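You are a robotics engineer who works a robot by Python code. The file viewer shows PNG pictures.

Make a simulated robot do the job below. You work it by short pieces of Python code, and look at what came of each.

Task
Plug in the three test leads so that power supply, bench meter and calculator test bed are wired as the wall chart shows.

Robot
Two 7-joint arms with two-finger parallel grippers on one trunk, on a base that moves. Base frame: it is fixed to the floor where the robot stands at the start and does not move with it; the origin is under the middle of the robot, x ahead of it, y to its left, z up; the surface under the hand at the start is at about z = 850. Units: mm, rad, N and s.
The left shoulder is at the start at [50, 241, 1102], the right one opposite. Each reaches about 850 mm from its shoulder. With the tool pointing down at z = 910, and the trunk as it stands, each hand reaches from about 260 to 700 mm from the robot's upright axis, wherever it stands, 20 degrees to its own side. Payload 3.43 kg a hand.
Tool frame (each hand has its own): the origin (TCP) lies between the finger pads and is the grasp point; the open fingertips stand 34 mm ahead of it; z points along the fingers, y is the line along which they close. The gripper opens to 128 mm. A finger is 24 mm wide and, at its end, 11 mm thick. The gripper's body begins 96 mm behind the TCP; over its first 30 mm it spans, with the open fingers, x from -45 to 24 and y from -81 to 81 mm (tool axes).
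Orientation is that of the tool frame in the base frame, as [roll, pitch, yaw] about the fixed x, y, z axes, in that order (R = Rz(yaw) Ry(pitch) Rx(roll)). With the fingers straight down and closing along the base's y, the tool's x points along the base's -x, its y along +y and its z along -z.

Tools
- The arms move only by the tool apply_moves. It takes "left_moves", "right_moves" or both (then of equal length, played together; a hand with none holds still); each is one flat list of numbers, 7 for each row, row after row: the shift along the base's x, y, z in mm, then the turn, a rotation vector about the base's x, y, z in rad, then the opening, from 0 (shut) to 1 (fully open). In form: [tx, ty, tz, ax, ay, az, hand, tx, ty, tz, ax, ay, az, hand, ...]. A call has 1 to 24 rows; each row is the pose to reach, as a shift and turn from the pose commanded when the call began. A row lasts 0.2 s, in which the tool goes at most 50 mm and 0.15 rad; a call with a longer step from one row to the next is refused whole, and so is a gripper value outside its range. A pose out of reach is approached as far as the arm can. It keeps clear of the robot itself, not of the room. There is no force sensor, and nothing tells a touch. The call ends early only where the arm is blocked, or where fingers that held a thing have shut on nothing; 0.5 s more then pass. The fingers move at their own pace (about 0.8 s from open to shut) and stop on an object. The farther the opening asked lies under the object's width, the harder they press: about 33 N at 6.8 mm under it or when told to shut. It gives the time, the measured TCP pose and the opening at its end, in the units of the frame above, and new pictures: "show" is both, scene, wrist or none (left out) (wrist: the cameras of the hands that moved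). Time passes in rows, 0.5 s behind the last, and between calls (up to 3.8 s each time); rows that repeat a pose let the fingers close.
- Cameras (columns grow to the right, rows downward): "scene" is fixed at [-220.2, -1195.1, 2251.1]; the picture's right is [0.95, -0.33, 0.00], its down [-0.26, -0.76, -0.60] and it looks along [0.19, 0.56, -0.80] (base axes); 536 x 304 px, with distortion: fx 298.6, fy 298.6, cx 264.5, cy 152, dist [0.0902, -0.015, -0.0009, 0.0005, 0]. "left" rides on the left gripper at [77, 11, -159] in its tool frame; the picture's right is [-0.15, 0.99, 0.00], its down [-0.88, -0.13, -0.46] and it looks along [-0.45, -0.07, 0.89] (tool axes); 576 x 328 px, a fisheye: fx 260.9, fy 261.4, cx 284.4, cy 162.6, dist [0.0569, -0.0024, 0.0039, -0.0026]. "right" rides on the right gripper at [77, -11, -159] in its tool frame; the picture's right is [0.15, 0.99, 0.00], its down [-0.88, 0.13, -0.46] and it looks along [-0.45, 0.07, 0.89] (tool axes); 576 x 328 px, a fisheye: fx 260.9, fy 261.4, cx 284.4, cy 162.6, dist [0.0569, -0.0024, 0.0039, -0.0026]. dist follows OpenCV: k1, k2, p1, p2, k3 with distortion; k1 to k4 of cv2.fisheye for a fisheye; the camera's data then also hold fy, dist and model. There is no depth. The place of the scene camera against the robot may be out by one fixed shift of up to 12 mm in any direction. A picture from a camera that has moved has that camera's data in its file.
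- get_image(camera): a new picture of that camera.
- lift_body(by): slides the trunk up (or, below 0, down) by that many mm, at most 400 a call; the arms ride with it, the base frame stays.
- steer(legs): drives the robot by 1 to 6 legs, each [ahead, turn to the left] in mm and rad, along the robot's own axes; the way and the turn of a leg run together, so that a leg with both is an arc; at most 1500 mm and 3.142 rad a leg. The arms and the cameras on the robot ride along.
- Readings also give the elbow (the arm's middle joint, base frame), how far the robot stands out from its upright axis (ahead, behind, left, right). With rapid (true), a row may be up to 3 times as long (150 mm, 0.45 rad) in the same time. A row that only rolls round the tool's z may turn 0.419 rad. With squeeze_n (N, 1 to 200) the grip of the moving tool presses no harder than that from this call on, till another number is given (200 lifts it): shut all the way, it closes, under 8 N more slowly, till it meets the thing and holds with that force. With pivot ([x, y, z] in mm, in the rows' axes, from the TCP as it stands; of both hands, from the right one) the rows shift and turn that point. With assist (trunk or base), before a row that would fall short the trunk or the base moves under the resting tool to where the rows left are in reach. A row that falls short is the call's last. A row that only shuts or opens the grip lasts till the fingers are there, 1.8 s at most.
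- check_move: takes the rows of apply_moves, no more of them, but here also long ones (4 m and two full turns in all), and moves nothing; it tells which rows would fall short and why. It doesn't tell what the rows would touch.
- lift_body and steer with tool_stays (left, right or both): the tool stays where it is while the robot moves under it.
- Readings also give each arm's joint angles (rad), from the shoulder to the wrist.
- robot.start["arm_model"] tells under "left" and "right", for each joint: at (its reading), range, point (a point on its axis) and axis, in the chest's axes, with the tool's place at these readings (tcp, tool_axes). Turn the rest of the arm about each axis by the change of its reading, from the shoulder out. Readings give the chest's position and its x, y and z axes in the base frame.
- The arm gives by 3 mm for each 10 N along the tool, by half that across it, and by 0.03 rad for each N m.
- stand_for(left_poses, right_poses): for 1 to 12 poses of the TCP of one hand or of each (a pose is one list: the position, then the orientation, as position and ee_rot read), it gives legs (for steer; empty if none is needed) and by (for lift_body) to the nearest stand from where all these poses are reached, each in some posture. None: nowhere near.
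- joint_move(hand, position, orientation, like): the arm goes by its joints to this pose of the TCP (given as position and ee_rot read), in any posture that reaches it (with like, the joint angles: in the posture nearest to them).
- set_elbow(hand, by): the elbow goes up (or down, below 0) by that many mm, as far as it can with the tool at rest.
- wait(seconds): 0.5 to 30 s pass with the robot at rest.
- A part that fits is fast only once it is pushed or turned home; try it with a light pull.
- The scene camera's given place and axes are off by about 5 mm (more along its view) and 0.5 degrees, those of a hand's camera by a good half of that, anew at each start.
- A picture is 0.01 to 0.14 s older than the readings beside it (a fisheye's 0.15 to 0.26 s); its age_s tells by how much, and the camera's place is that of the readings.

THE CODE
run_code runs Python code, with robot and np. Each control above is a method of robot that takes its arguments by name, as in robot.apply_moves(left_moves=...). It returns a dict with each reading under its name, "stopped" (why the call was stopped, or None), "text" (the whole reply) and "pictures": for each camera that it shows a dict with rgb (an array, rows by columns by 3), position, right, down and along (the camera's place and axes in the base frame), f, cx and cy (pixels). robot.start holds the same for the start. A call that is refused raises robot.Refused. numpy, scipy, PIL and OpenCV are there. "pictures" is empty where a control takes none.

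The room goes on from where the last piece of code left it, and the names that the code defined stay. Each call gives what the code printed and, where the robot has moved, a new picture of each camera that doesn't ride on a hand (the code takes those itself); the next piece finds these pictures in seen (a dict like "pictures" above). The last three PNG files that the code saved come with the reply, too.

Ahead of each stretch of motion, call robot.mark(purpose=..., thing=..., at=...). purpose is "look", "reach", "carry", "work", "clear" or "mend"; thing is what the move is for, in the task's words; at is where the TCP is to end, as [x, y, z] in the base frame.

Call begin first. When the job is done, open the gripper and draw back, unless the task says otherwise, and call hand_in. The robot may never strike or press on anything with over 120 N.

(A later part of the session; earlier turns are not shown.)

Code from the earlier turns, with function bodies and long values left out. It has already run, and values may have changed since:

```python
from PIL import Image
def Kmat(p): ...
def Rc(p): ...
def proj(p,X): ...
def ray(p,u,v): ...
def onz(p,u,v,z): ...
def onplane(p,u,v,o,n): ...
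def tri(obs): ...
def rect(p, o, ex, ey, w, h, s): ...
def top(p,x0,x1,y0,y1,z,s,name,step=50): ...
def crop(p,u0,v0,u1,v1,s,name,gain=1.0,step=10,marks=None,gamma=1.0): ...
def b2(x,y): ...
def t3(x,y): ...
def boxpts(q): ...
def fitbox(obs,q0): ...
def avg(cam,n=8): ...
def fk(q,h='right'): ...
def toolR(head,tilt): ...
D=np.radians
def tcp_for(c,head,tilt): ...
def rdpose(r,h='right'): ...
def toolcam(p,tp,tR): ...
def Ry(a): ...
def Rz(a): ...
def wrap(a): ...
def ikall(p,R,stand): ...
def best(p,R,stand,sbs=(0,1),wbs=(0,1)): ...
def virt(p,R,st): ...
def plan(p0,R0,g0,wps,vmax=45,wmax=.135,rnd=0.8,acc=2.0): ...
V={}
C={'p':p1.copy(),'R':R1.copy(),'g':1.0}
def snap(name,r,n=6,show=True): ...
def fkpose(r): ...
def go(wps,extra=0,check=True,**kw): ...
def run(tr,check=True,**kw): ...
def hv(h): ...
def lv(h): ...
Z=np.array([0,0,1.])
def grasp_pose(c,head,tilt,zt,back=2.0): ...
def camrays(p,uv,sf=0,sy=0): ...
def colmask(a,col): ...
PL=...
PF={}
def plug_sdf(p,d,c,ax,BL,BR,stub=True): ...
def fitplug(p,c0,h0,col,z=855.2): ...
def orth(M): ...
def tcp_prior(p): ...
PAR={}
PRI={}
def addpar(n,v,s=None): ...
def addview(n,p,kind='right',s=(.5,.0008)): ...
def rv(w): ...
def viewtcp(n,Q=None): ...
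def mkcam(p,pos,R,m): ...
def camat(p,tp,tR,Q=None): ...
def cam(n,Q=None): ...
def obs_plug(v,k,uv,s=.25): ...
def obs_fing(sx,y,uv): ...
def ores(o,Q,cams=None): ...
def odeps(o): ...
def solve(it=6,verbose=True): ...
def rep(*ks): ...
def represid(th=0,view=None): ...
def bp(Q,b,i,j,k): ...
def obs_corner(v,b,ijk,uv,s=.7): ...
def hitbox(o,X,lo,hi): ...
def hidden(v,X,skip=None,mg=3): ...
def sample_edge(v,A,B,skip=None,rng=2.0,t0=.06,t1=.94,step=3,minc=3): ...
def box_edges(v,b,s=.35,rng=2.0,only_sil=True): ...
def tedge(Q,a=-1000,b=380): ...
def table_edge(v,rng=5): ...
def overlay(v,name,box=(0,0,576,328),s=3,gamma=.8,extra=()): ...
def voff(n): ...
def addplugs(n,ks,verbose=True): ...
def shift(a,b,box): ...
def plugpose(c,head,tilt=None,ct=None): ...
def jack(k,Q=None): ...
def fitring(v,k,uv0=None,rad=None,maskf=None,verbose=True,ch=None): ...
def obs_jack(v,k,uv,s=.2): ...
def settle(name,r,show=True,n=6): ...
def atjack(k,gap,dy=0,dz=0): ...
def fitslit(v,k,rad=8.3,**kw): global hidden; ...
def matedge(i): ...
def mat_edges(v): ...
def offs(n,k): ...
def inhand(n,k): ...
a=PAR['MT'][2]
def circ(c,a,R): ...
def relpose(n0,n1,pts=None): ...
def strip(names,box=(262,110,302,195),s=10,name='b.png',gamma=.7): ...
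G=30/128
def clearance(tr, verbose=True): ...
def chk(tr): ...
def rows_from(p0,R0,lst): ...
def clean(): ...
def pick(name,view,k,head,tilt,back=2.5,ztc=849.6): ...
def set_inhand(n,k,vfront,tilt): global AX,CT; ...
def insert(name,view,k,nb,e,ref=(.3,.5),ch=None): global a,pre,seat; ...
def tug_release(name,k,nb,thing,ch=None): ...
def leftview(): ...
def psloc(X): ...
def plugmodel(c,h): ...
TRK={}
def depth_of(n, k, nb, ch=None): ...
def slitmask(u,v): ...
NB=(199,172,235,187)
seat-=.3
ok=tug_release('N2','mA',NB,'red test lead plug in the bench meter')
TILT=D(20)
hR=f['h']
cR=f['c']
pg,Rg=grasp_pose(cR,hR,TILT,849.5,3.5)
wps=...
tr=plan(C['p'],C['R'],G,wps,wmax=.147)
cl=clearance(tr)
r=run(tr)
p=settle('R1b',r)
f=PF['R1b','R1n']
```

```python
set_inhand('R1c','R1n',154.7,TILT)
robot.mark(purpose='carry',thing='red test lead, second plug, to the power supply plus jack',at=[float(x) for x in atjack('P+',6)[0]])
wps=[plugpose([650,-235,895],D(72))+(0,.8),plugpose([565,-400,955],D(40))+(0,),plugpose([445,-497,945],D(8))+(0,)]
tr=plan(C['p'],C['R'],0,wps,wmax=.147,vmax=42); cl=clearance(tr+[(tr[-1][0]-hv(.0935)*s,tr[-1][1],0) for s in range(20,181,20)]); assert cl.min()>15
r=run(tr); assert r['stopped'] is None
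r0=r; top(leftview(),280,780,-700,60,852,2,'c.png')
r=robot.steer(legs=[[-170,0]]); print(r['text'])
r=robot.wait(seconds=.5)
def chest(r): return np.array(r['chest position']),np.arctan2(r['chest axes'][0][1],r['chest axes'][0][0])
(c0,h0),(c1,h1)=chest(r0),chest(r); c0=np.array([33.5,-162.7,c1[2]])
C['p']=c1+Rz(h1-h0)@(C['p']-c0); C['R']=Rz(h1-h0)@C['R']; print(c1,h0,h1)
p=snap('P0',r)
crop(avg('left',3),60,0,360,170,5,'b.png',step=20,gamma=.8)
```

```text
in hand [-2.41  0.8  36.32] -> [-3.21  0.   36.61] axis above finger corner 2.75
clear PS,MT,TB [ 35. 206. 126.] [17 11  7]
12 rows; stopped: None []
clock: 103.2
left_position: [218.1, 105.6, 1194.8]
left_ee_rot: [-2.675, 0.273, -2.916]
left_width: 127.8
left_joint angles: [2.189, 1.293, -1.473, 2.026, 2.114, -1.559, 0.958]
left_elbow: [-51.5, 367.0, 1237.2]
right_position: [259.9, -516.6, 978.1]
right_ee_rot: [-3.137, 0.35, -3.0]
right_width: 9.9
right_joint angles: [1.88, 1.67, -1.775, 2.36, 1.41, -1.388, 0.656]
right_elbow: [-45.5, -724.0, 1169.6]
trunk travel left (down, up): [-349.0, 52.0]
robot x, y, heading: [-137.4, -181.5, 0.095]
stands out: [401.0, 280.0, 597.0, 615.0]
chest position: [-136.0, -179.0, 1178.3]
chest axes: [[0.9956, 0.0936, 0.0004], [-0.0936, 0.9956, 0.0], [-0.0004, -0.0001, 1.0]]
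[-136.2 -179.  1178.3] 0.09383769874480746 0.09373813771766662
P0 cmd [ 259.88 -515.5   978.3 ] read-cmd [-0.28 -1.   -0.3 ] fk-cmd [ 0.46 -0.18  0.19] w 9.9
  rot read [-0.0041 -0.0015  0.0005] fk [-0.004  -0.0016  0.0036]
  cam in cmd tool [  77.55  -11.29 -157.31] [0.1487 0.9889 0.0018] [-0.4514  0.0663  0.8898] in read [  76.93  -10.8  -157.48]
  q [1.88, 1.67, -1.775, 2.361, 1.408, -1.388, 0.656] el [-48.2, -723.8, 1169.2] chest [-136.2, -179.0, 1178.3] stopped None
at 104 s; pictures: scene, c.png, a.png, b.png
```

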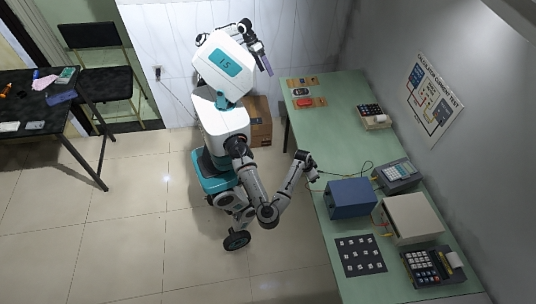

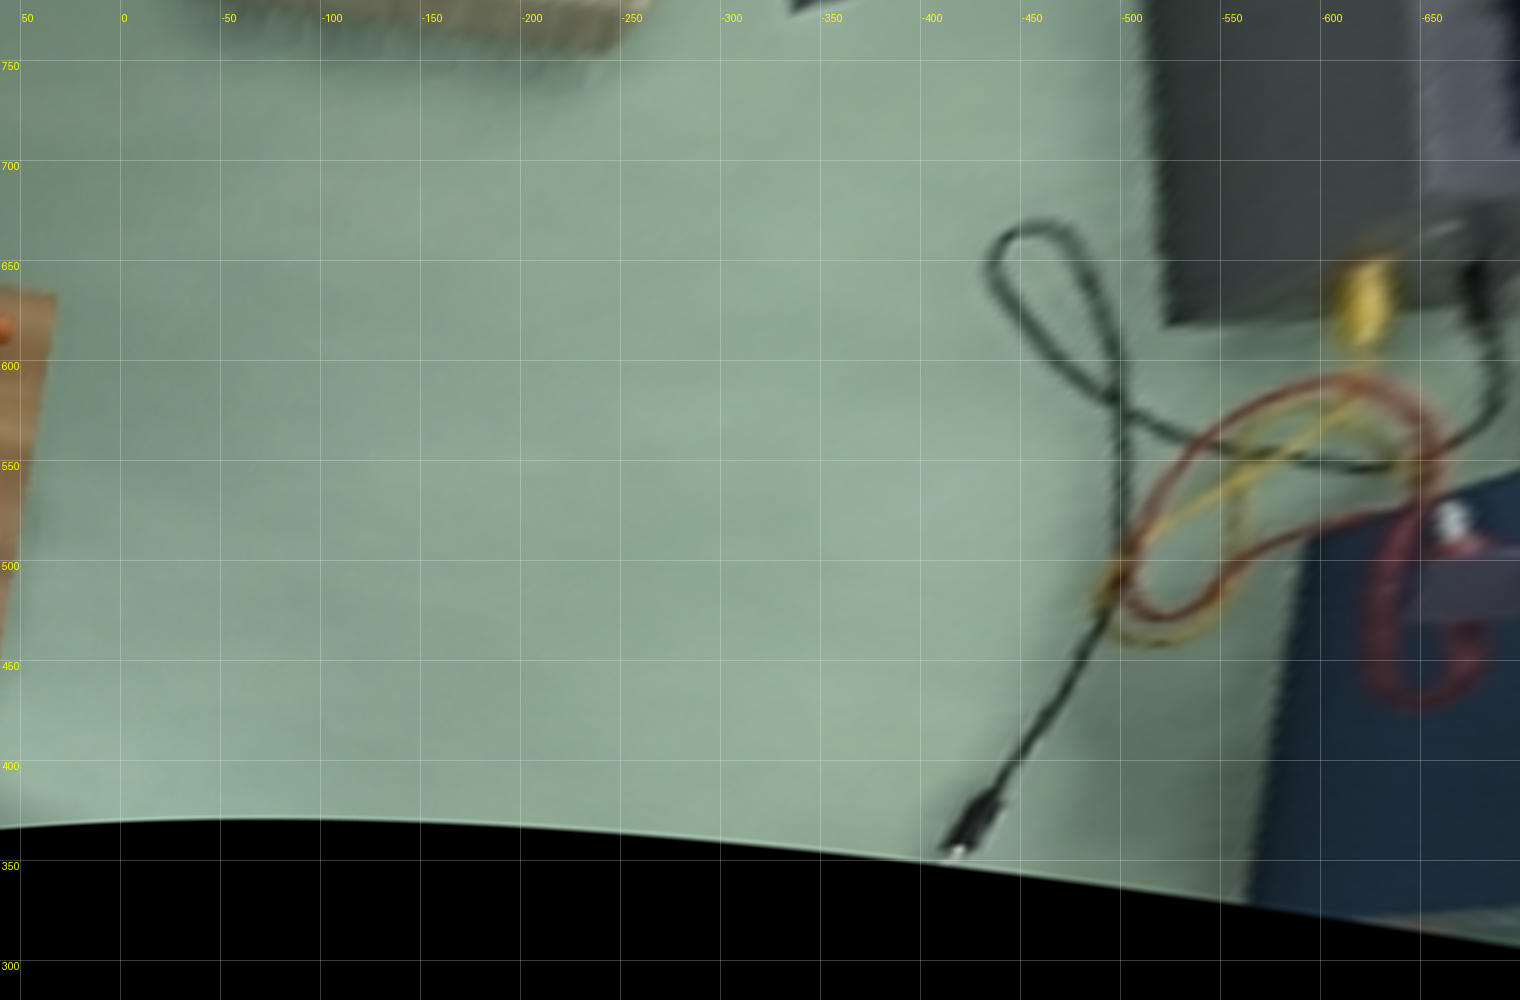

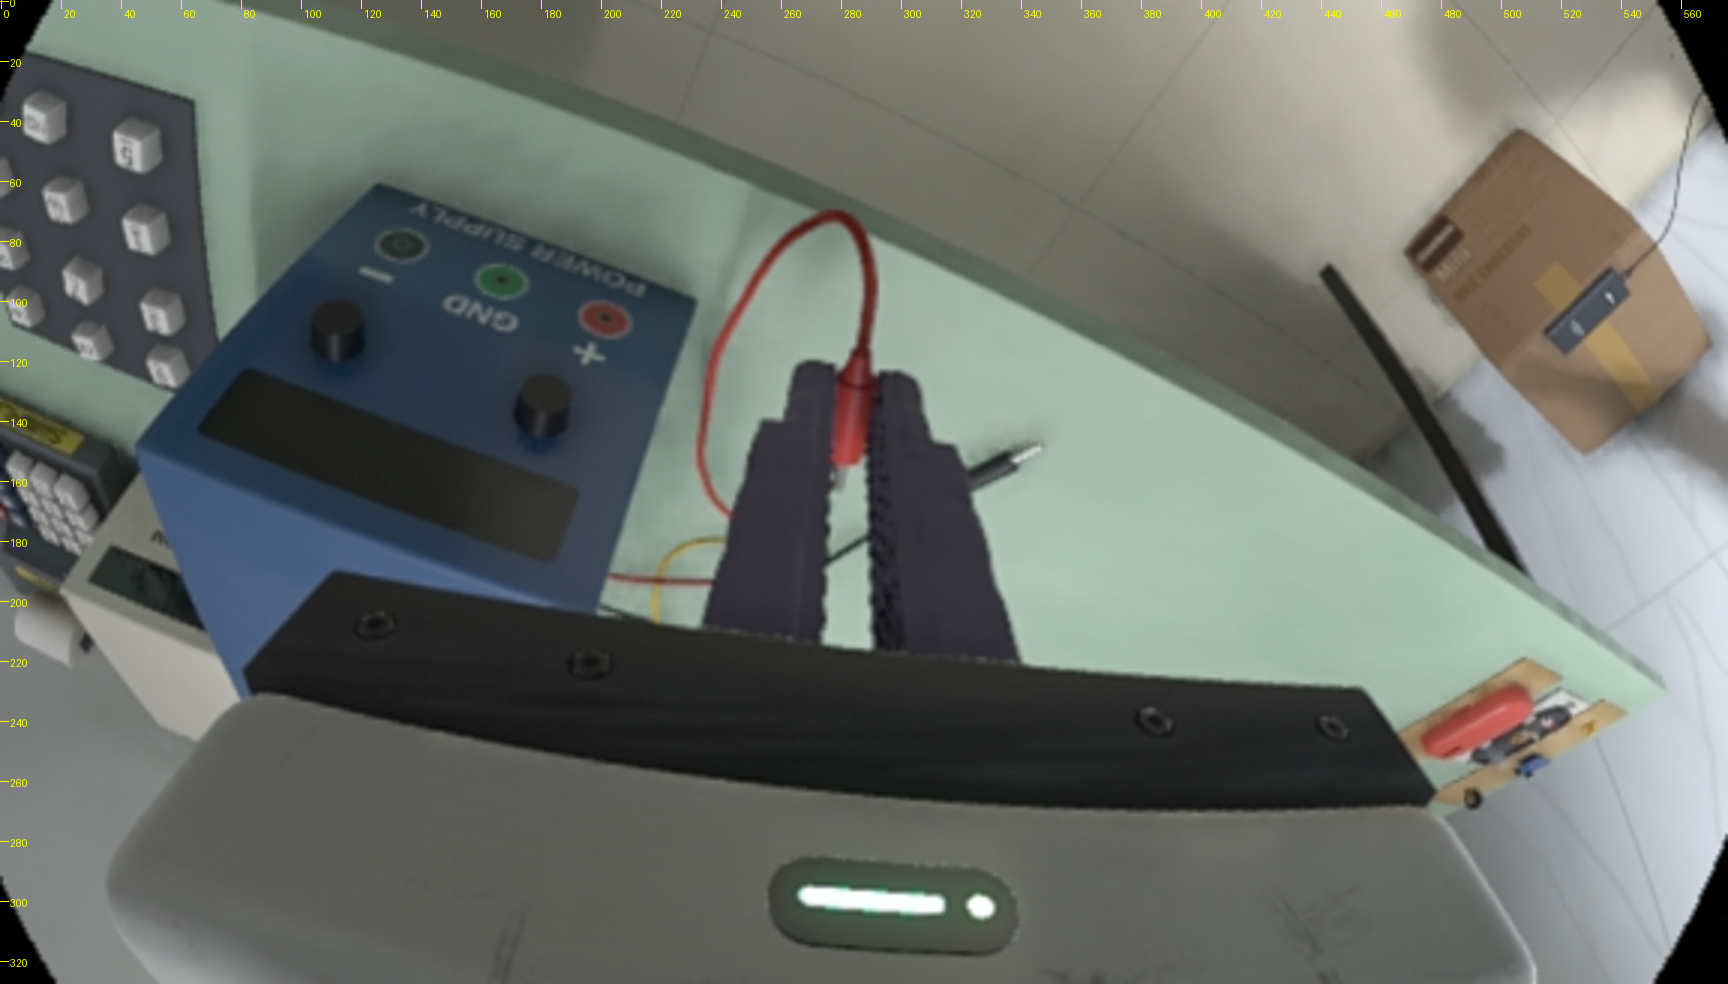

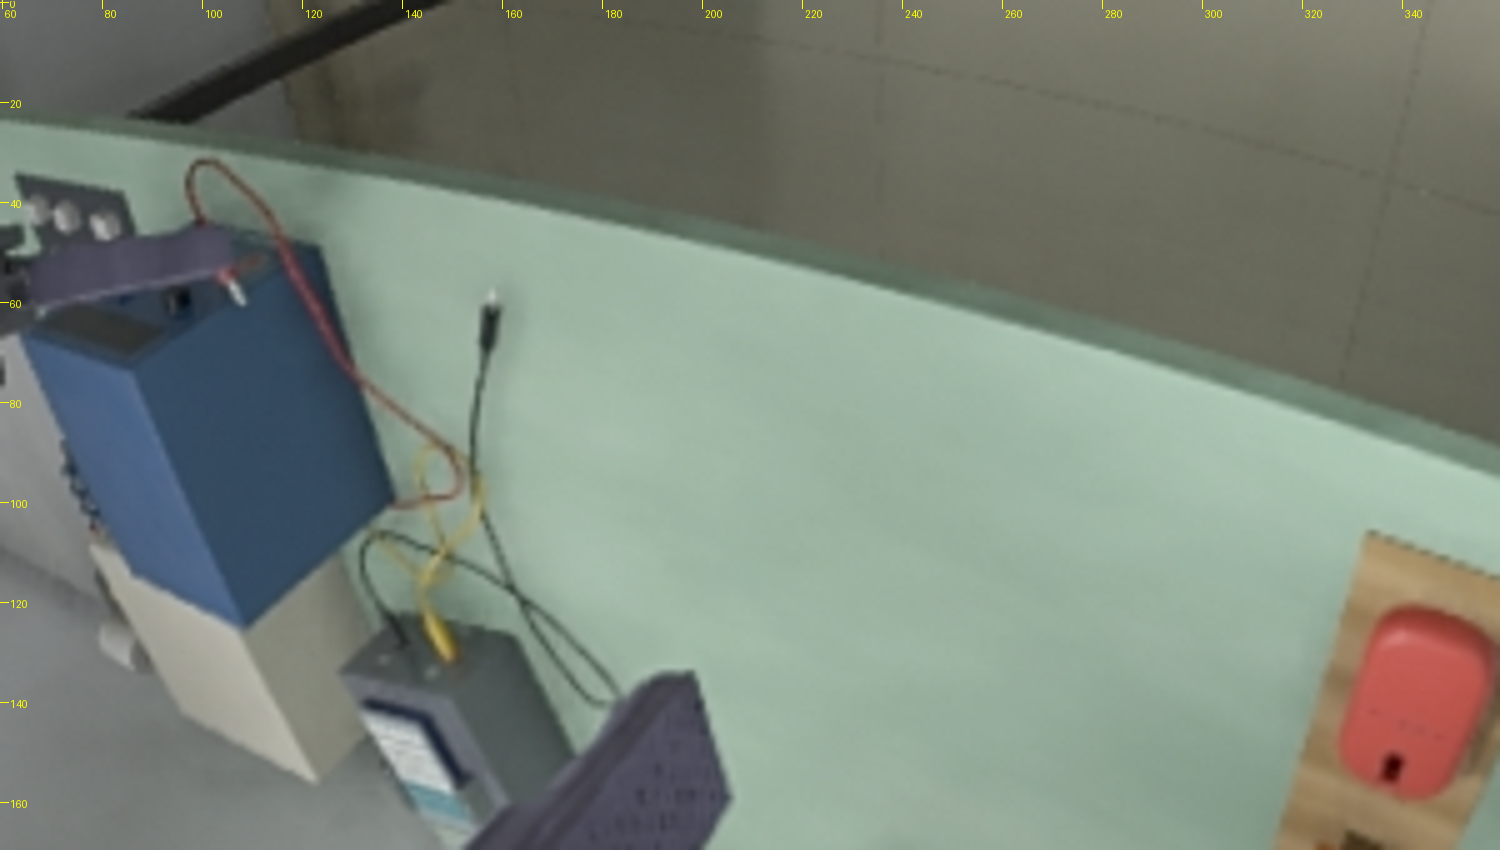

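```python
addview('P0',V['P0'],s=(.8,.001))
for k,uv in [('P+',t3(604,319)),('GND',t3(501,281)),('P-',t3(401,245))]: obs_jack('P0',k,fitring('P0',k,uv),.2)
PRI['jPS'][0][2:]=[33.5,.8]; PRI['jPS'][1][2]=2
for it in range(2): print(box_edges('P0','PS'),table_edge('P0',3)); solve(2)
rep('PS','jPS','jMT','jTB','vP0','zt'); represid(.25,'P0'); print(jack('P+'),voff('P0'))
assert 30<PAR['jPS'][2]<37 and np.abs(voff('P0')).max()<2
vo=voff('P0')*.5
def aj(*a): p_,R_=atjack(*a); return p_-vo,R_
wps=[aj('P+',22,30,22)+(0,),aj('P+',14,0,0)+(0,.6),aj('P+',6,-.2,-.6)+(0,.3)]
tr=plan(C['p'],C['R'],0,wps,vmax=35); cl=clearance(tr); assert cl.min()>12
r=run(tr); p=settle('P1',r)
crop(p,175,125,310,200,11,'b.png',step=5,gamma=.7)
```

```text
P0 P+ uv [201.24 105.86] X [ 311.16 -597.37  882.3 ] R 8.88 rms 0.08 n 272
P0 GND uv [166.83  93.17] X [ 304.57 -636.66  882.3 ] R 8.96 rms 0.08 n 268
P0 P- uv [133.52  81.27] X [ 297.97 -675.95  882.46] R 8.19 rms 0.25 n 255
3 True
3 True
PS [305.125, -636.699, -0.167, 137.956, 198.196, 149.289, 1.323] +- [0.32, 0.27, 0.0, 0.23, 0.29, 0.35, 0.36]
jPS [-0.508, 39.893, 34.271, 0.742] +- [0.28, 0.21, 0.74, 0.48]
jMT [0.224, 49.943, 33.974, 1.225] +- [0.15, 0.09, 0.42, 0.28]
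jTB [0.498, 59.904, 33.187, 0.728] +- [0.24, 0.13, 0.51, 0.35]
vP0 [-0.255, -0.313, -0.377, 0.2, 0.081, -0.34] +- [0.44, 0.36, 0.6, 0.94, 0.98, 0.84]
zt [847.463] +- [0.65]
('P0', 'edge') [-0.47 -0.21  0.05]
[ 310.93001755 -597.73761132  881.73364764] [-0.3348907  -0.63222799 -0.40463113]
clear PS,MT,TB [ 26. 279. 332.] [6 6 6]
7 rows; stopped: None []
P1 cmd [ 263.2  -589.56  914.64] read-cmd [-0.2  -1.24 -1.04] fk-cmd [-0.12 -0.36 -0.26] w 9.9
  rot read [ 0.0013 -0.0012  0.0077] fk [0.0012 0.0007 0.0069]
  cam in cmd tool [  78.3   -12.62 -156.69] [ 0.1521  0.9884 -0.0046] [-0.4506  0.0735  0.8897] in read [  77.88  -10.2  -157.79]
  q [1.735, 1.773, -1.873, 2.25, 1.21, -1.229, 0.794] el [-80.8, -721.0, 1164.3] chest [-136.3, -179.0, 1178.3] stopped None
at 106 s; pictures: scene, a.png, b.png
```

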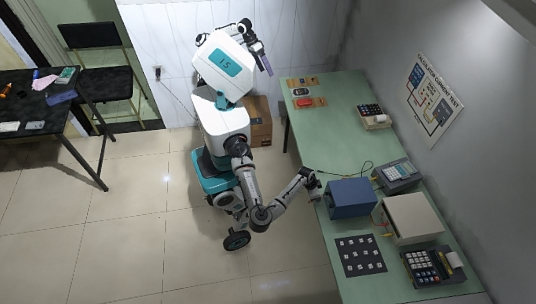

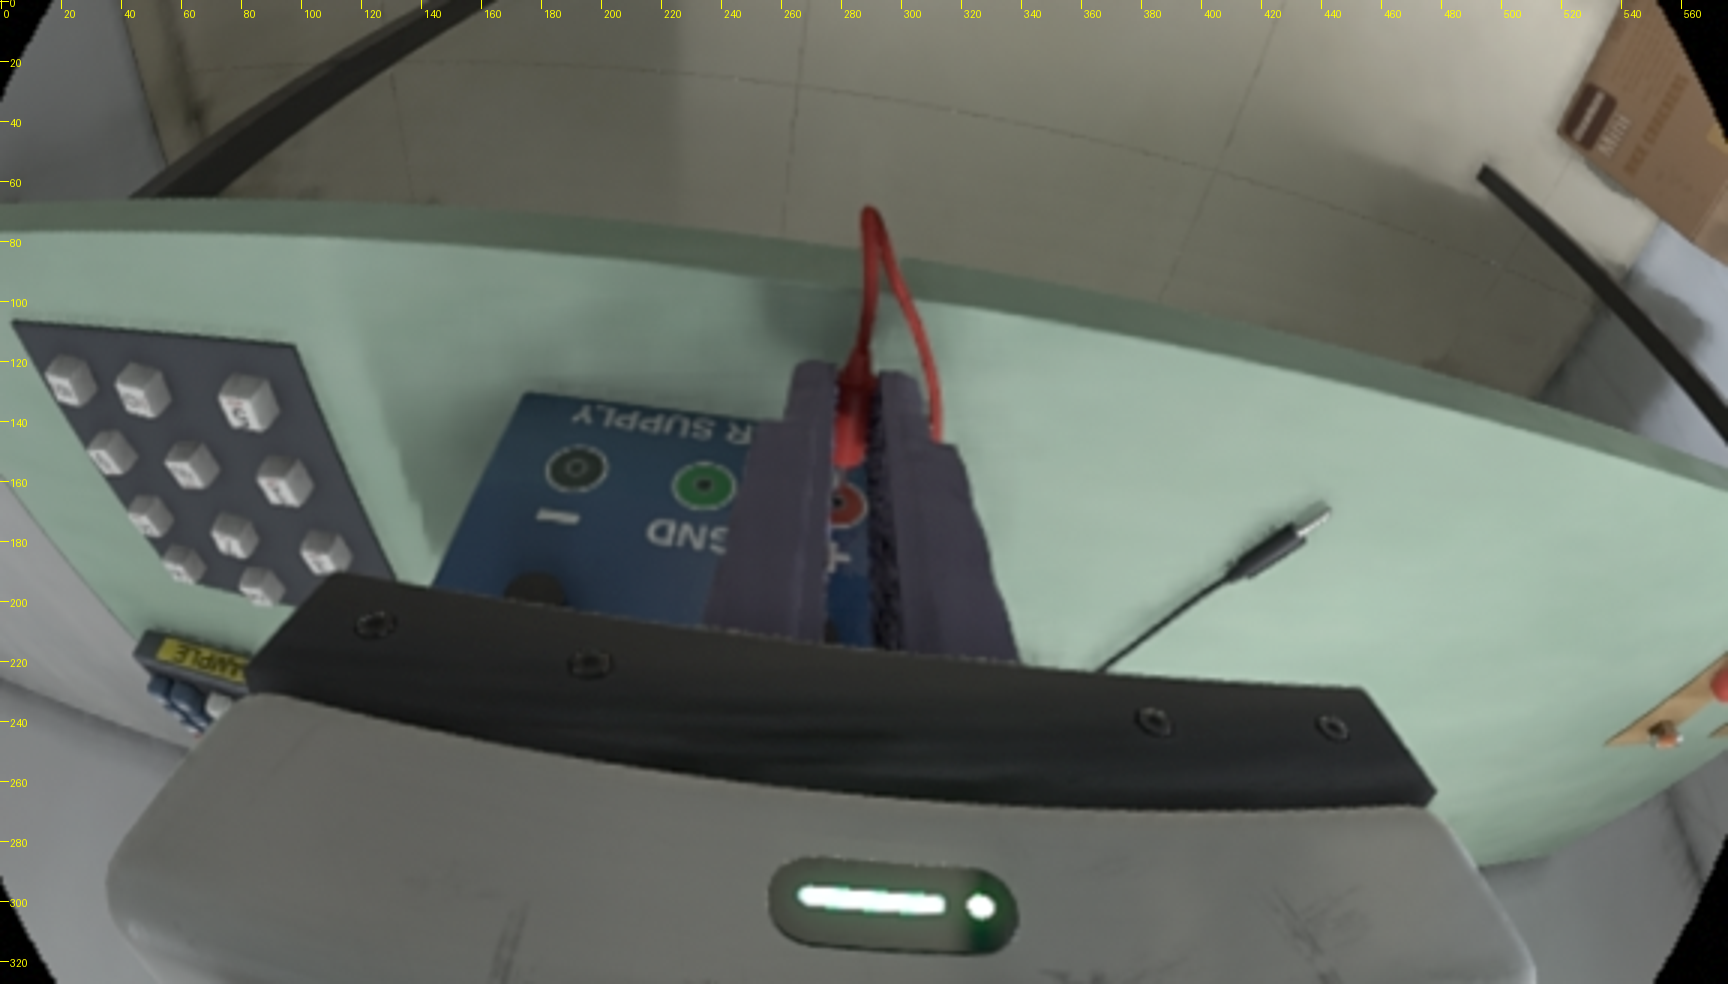

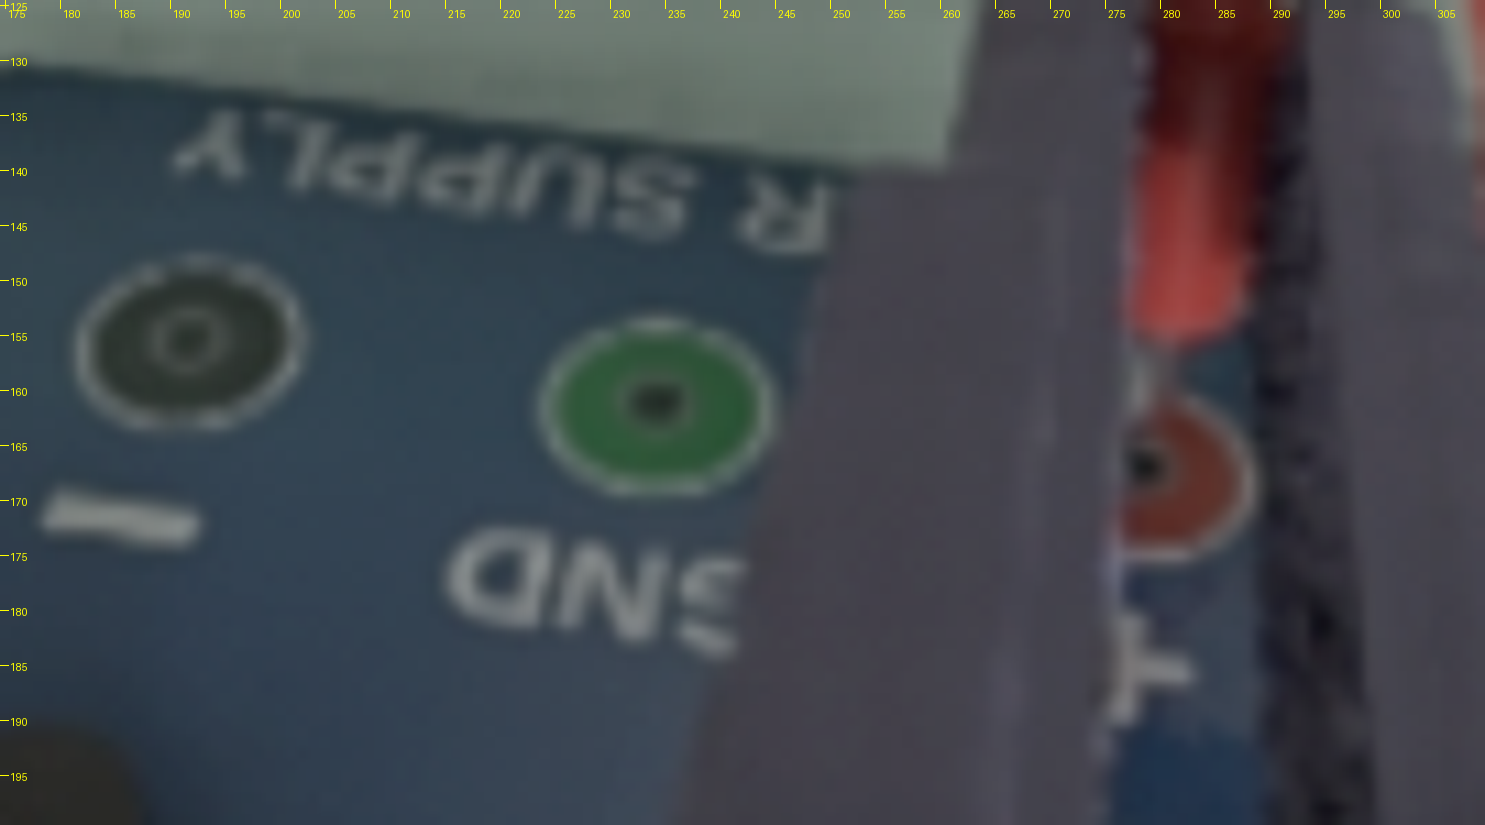

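```python
addview('P1',V['P1'],s=(.6,.001))
def slitmask(u,v): return (u>277.3-(v-165)*.05)&(u<288.2)&~((u<281.5)&(v<164.5))&(v>157)
PRI['jPS'][0][1]=40; PRI['jPS'][1][1]=.12
for k in ['GND','P-']: obs_jack('P1',k,fitring('P1',k),.15)
obs_jack('P1','P+',fitslit('P1','P+',rad=8.2,ch='l'),.2)
for it in range(2): solve(1); print(box_edges('P1','PS'),table_edge('P1',3))
solve(2); rep('jPS','vP1'); represid(.15,'P1')
set_inhand('Y2d','Y2',156.8,D(15)); offs('M4','COM')
set_inhand('R1c','R1n',154.9,TILT); e=offs('P1','P+')
X,res=tri([(cam('P0'),*t3(337,318)),(cam('A0'),*t3(343,56))]); print('knob face',psloc(X),res)
strip(['R1d','P0','P1'],(265,105,300,175),12)
```

```text
P1 GND uv [234.34 161.43] X [ 304.43 -636.35  882.01] R 9.01 rms 0.07 n 131
P1 P- uv [191.76 155.67] X [ 297.81 -675.66  881.98] R 8.21 rms 0.37 n 417
P1 P+ uv [278.02 167.32] X [ 311.03 -597.17  882.11] R 8.3 rms 0.38 n 184
2 True
2 True
jPS [-0.478, 39.947, 34.085, 0.6] +- [0.21, 0.09, 0.52, 0.39]
vP1 [-0.274, -0.425, -0.132, 0.008, 0.13, -0.177] +- [0.37, 0.32, 0.43, 0.93, 0.99, 0.87]
('P1', 'edge') [-0.16 -0.15 -0.13]
('P1', 'PS', (0, -1, 0), (0, 1, 0)) [0.19 0.14 0.1 ]
in hand [-2.45 -0.44 35.65] -> [-4.41  0.   36.18] axis above finger corner 2.15
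M4 COM jack [ 521.13 -862.1   881.49] gap,dy,dz [-15.32   0.28   1.18] voff [-3.21  0.37  0.18]
in hand [-2.32  0.79 36.5 ] -> [-3.51  0.   36.93] axis above finger corner 2.55
P1 P+ jack [ 311.16 -597.59  881.49] gap,dy,dz [6.17 0.6  1.01] voff [-0.59 -0.8  -0.62]
knob face [-10.2 -35.5  88.2] [array([ 0.02, -0.  ]), array([-0.01, -0.  ])]
at 106 s; pictures: b.png
```

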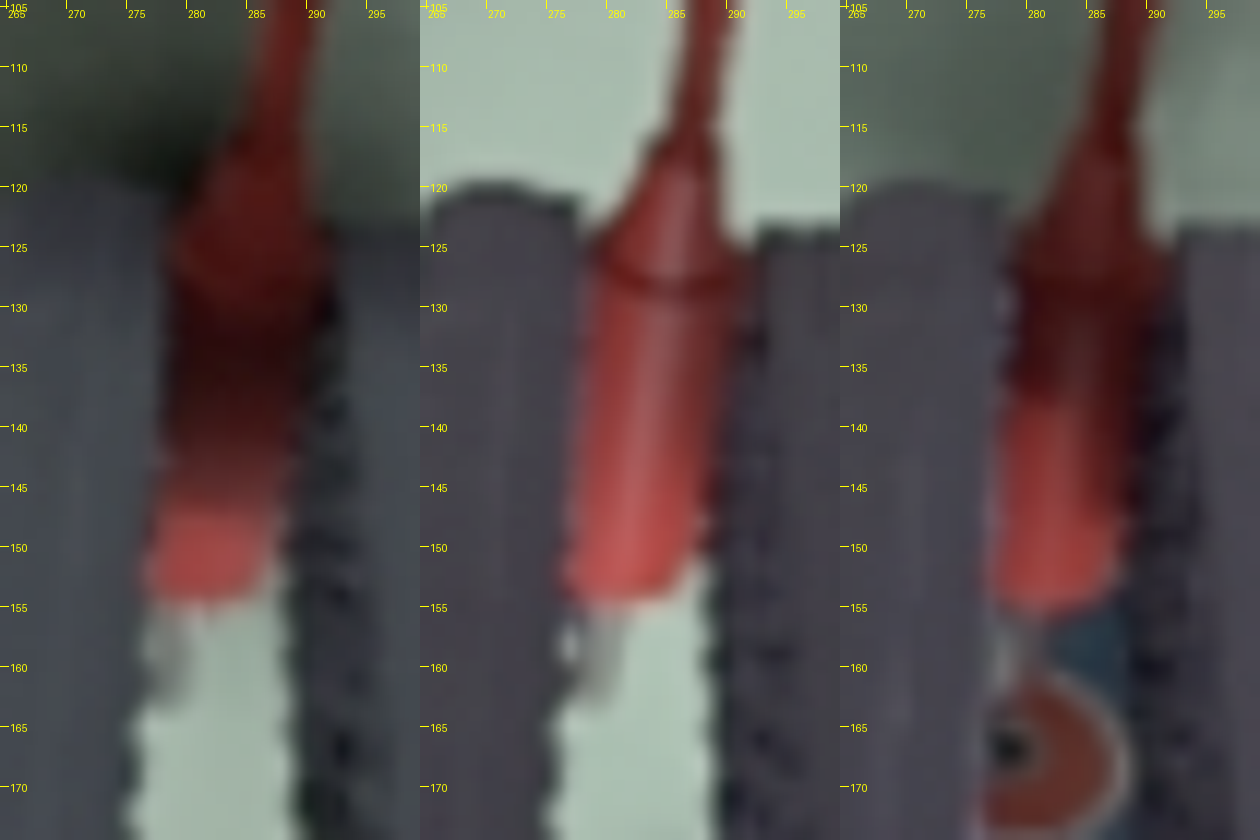

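```python
TRK.update(view='P1',gap=e[0]); NB=(176,146,206,178)
robot.mark(purpose='work',thing='red test lead plug into the power supply plus jack',at=[float(x) for x in C['p']+hv(-.167)*21])
print(insert('P1','P1','P+',NB,e,ref=(.2,.9)))
```

```text
4 rows; stopped: None []
P1i cmd [ 274.28 -591.03  914.75] read-cmd [-2.08  1.43 -0.85] fk-cmd [-3.23  0.14 -0.97] w 9.9
  rot read [0.0009 0.0019 0.0034] fk [0.0002 0.0049 0.0055]
  cam in cmd tool [  79.07  -11.86 -158.45] [ 0.1524  0.9882 -0.0018] [-0.4478  0.0707  0.8914] in read [  76.99  -12.43 -158.33]
  q [1.733, 1.738, -1.868, 2.215, 1.222, -1.229, 0.794] el [-66.5, -722.1, 1166.5] chest [-138.2, -178.9, 1177.1] stopped None
depth 4.2 plug shift [ 0.01 -0.02]
5 rows; stopped: None []
P1h cmd [ 286.8  -593.14  914.75] read-cmd [-3.   -1.16  0.15] fk-cmd [-3.71 -0.53  0.09] w 9.9
  rot read [0.0006 0.0071 0.003 ] fk [0.0008 0.0051 0.0041]
  cam in cmd tool [  79.    -12.38 -159.06] [ 0.1509  0.9886 -0.0034] [-0.4445  0.071   0.8929] in read [  77.59  -10.44 -157.43]
  q [1.73, 1.702, -1.862, 2.169, 1.237, -1.222, 0.785] el [-56.1, -722.5, 1167.4] chest [-138.7, -178.7, 1177.1] stopped None
depth 15.03 plug shift [ 0.07 -0.02]
True
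at 110 s; pictures: scene, b.png
```

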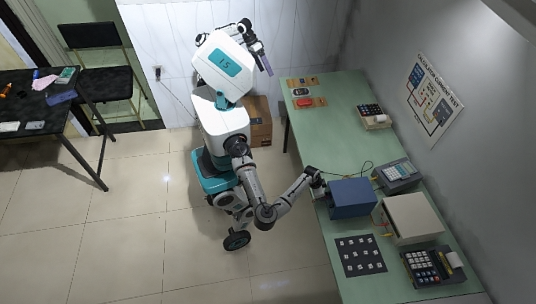

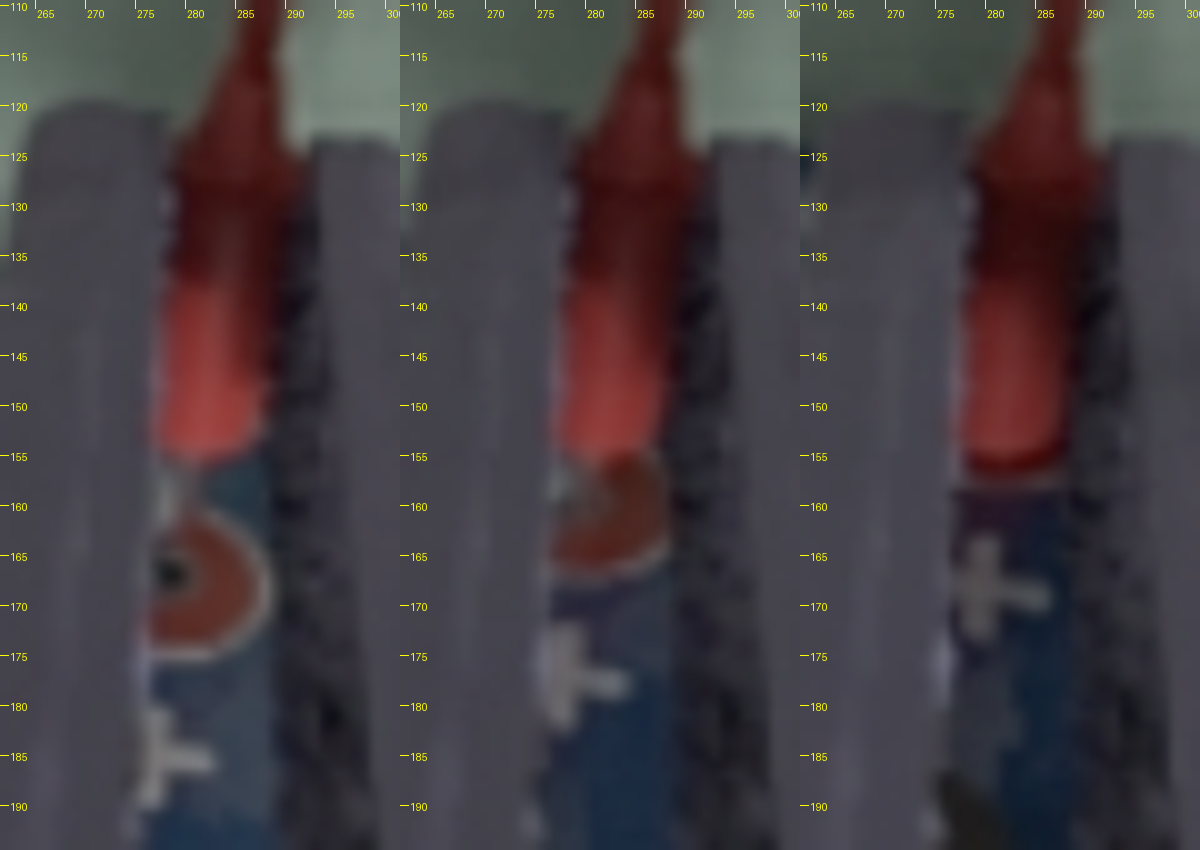

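```python
ok=tug_release('P1','P+',NB,'red test lead plug in the power supply'); assert ok
Image.open('b.png').save('c.png')
c=cam('P1'); f=fitplug(c,onz(c,*t3(1272,553),852.6),D(148),'k',852.6); print(f['c'],np.degrees(f['h']),f['rms'])
TILT=D(19); hK=f['h']; cK=f['c']
pg,Rg=grasp_pose(cK,hK,TILT,849.5,3.5)
robot.mark(purpose='reach',thing='black test lead, second plug',at=[float(x) for x in pg])
wps=[(C['p']-C['R'][:,2]*45-hv(a)*8,C['R'],G,.6),([258,-555,985],toolR(D(15),D(17)),G),([300,-465,985],toolR(D(70),D(12)),G),([360,-430,955],toolR(D(125),D(16)),G),(pg+Z*30-hv(hK)*3,Rg,G)]
tr=plan(C['p'],C['R'],G,wps,wmax=.147); cl=clearance(tr); print(np.round(cl[:,0]),len(tr),chk(tr+[(pg,Rg,G)]))
if cl[3:,0].min()>22 and len(tr)<=24:
    r=run(tr); p=settle('K2b',r)
    addview('K2b',p); addpar('K2n',cK[:2]); PL['K2n']=(cK[:2],hK,'k'); addplugs('K2b',['K2n']); f=PF['K2b','K2n']
    overlay('K2b','b.png',(250,85,320,165),12,.7,plugmodel(f['c'],f['h']))
```

```text
2 rows; stopped: None []
P1t cmd [ 283.45 -592.58  914.75] read-cmd [ 0.15 -1.72 -0.05] fk-cmd [-1.17 -0.57 -1.04] w 9.9
  rot read [0.0026 0.0007 0.006 ] fk [0.001  0.0012 0.0064]
  cam in cmd tool [  76.98  -12.18 -156.52] [ 0.1518  0.9885 -0.0025] [-0.4475  0.071   0.8914] in read [  77.59   -9.45 -156.67]
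  q [1.726, 1.709, -1.862, 2.178, 1.23, -1.216, 0.787] el [-57.4, -722.8, 1168.9] chest [-137.8, -179.0, 1177.1] stopped None
depth 15.03 -> 14.96 panel shift [-0.01  0.2 ]
1 rows; stopped: None []
P1o cmd [ 284.14 -592.69  914.75] read-cmd [-0.44 -1.61  0.05] fk-cmd [-1.48 -0.34 -0.38] w 29.5
  rot read [ 0.0023 -0.0013  0.006 ] fk [ 0.0012 -0.0008  0.0063]
  cam in cmd tool [  77.5   -12.27 -156.82] [ 0.1519  0.9885 -0.0025] [-0.4479  0.071   0.8912] in read [  77.26   -9.55 -156.82]
  q [1.728, 1.709, -1.862, 2.178, 1.23, -1.216, 0.787] el [-57.4, -722.8, 1168.9] chest [-137.9, -178.9, 1177.1] stopped None
[ 366.24542411 -428.66044286  852.6       ] 146.0289748311943 0.4244872616608548
clear PS,MT,TB [  8. 204. 147.] [ 0 22 22]
[ 8. 17. 25. 28. 28. 27. 25. 25. 33. 40. 51. 65. 78. 89. 92. 86. 81. 77.
 66. 56. 47. 43. 43.] 23 every row is in reach
23 rows; stopped: None []
K2b cmd [ 380.82 -438.48  915.55] read-cmd [-0.92  0.48 -0.25] fk-cmd [ 0.   -0.56 -0.51] w 29.5
  rot read [ 0.0014  0.0031 -0.0009] fk [-0.0001  0.0025  0.0006]
  cam in cmd tool [  79.31  -11.88 -156.49] [ 0.1458  0.9893 -0.001 ] [-0.4533  0.0678  0.8887] in read [  79.66  -12.04 -157.34]
  q [1.587, 0.841, -1.733, 1.267, 1.923, -1.585, -2.053] el [173.9, -610.3, 1180.6] chest [-136.6, -179.2, 1178.6] stopped None
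K2b K2n [ 366.29 -428.11  852.56] 145.9 [282.91 120.45] 0.36
at 117 s; pictures: scene, c.png, a.png, b.png
```

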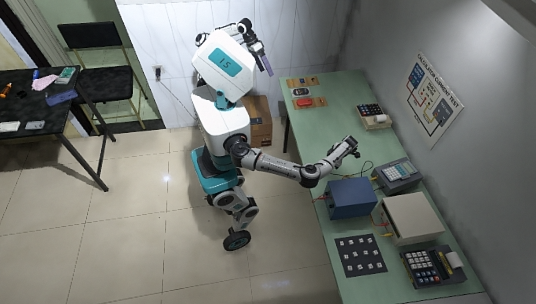

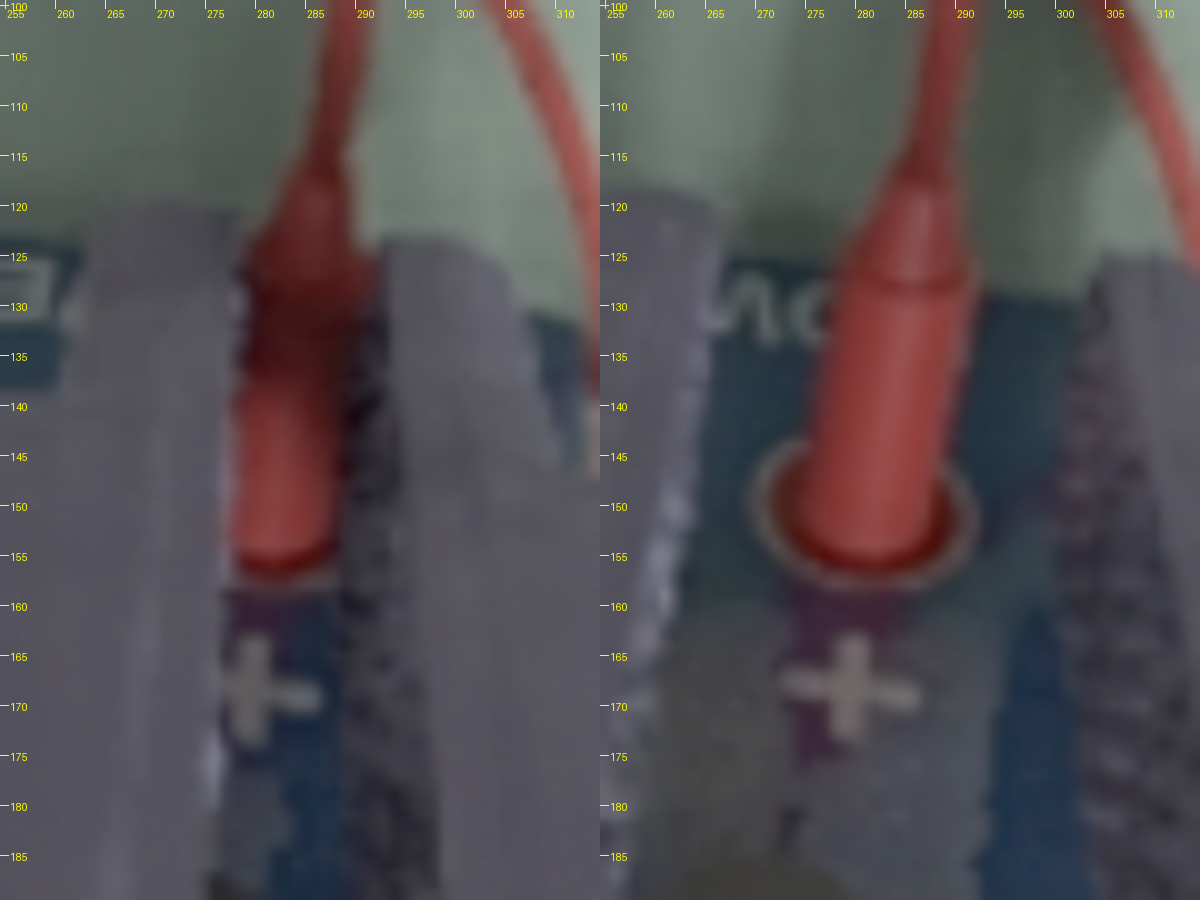

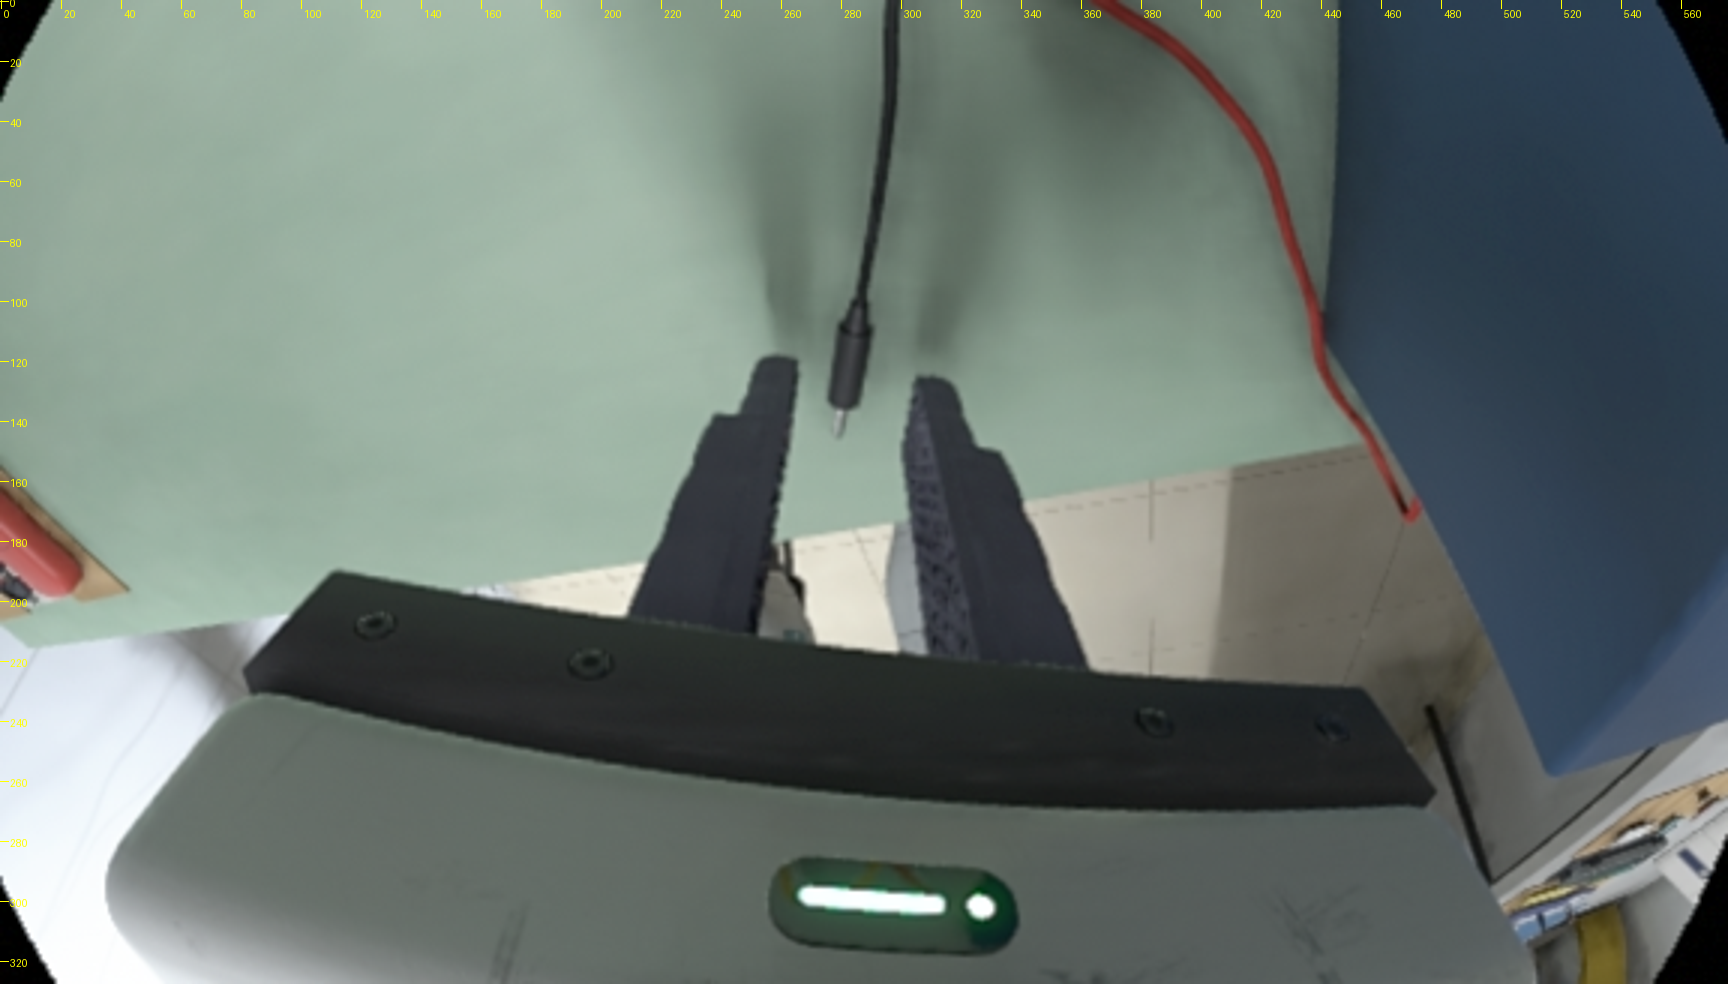

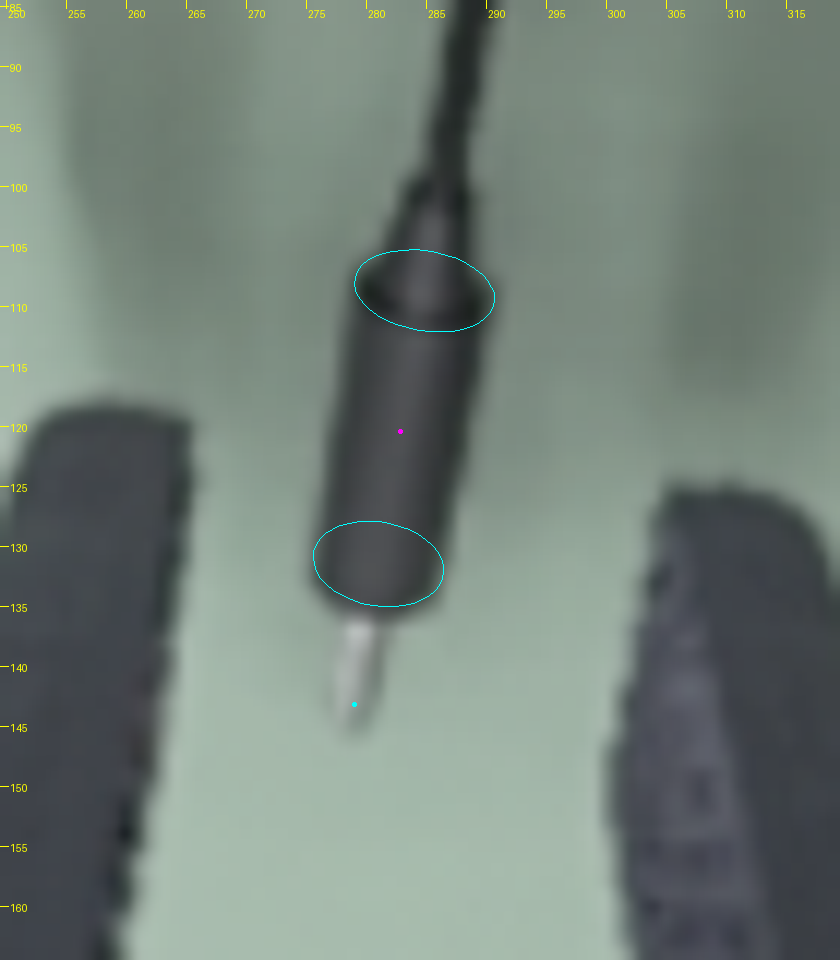

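```python
PAR['K2n']=f['c'][:2].copy(); print(box_edges('K2b','PS'),table_edge('K2b',3)); solve(1); print(voff('K2b'))
pick('K2','K2b','K2n',f['h'],TILT,2.8,849.4)
addview('K2c',V['K2c']); addplugs('K2c',['K2n']); print(box_edges('K2c','PS'),table_edge('K2c',3)); solve(2); print(voff('K2c'),inhand('K2c','K2n'))
crop(avg('left',3),60,0,260,170,7,'a.png',step=20,gamma=.8)
```

```text
3 True
[-0.2101137   0.01324936 -0.64578875]
grasp [ 377.81 -435.77  885.45]
4 rows; stopped: None []
K2c cmd [ 377.81 -435.77  885.45] read-cmd [-1.01  0.27 -0.35] fk-cmd [-0.93 -0.4   0.89] w 29.7
  rot read [0.002  0.0003 0.0006] fk [ 0.0005  0.0035 -0.0001]
  cam in cmd tool [  78.24  -11.82 -158.03] [ 1.477e-01  9.890e-01 -7.000e-04] [-0.4523  0.0682  0.8893] in read [  78.85  -12.27 -158.78]
  q [1.567, 0.834, -1.787, 1.272, 1.934, -1.515, -2.061] el [178.9, -610.5, 1172.6] chest [-137.2, -179.2, 1175.7] stopped None
1 rows; stopped: None []
K2d cmd [ 377.81 -435.77  885.45] read-cmd [-1.01  0.07 -0.35] fk-cmd [-1.01 -0.39  1.44] w 9.3
  rot read [0.002  0.0003 0.0006] fk [ 0.0022  0.0025 -0.0002]
  cam in cmd tool [  78.24  -11.46 -158.03] [ 1.475e-01  9.890e-01 -2.000e-04] [-0.4518  0.0675  0.8895] in read [  78.75  -12.08 -158.74]
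  q [1.567, 0.836, -1.785, 1.274, 1.934, -1.515, -2.061] el [178.9, -610.5, 1172.6] chest [-137.2, -179.2, 1175.7] stopped None
K2c K2n [ 366.63 -428.92  852.52] 146.0 [282.89 137.41] 0.52
2 True
[-0.37431142  0.07011015  0.62821936] [-1.69220599  0.12028742 36.11331415]
at 120 s; pictures: scene, b.png, a.png
```

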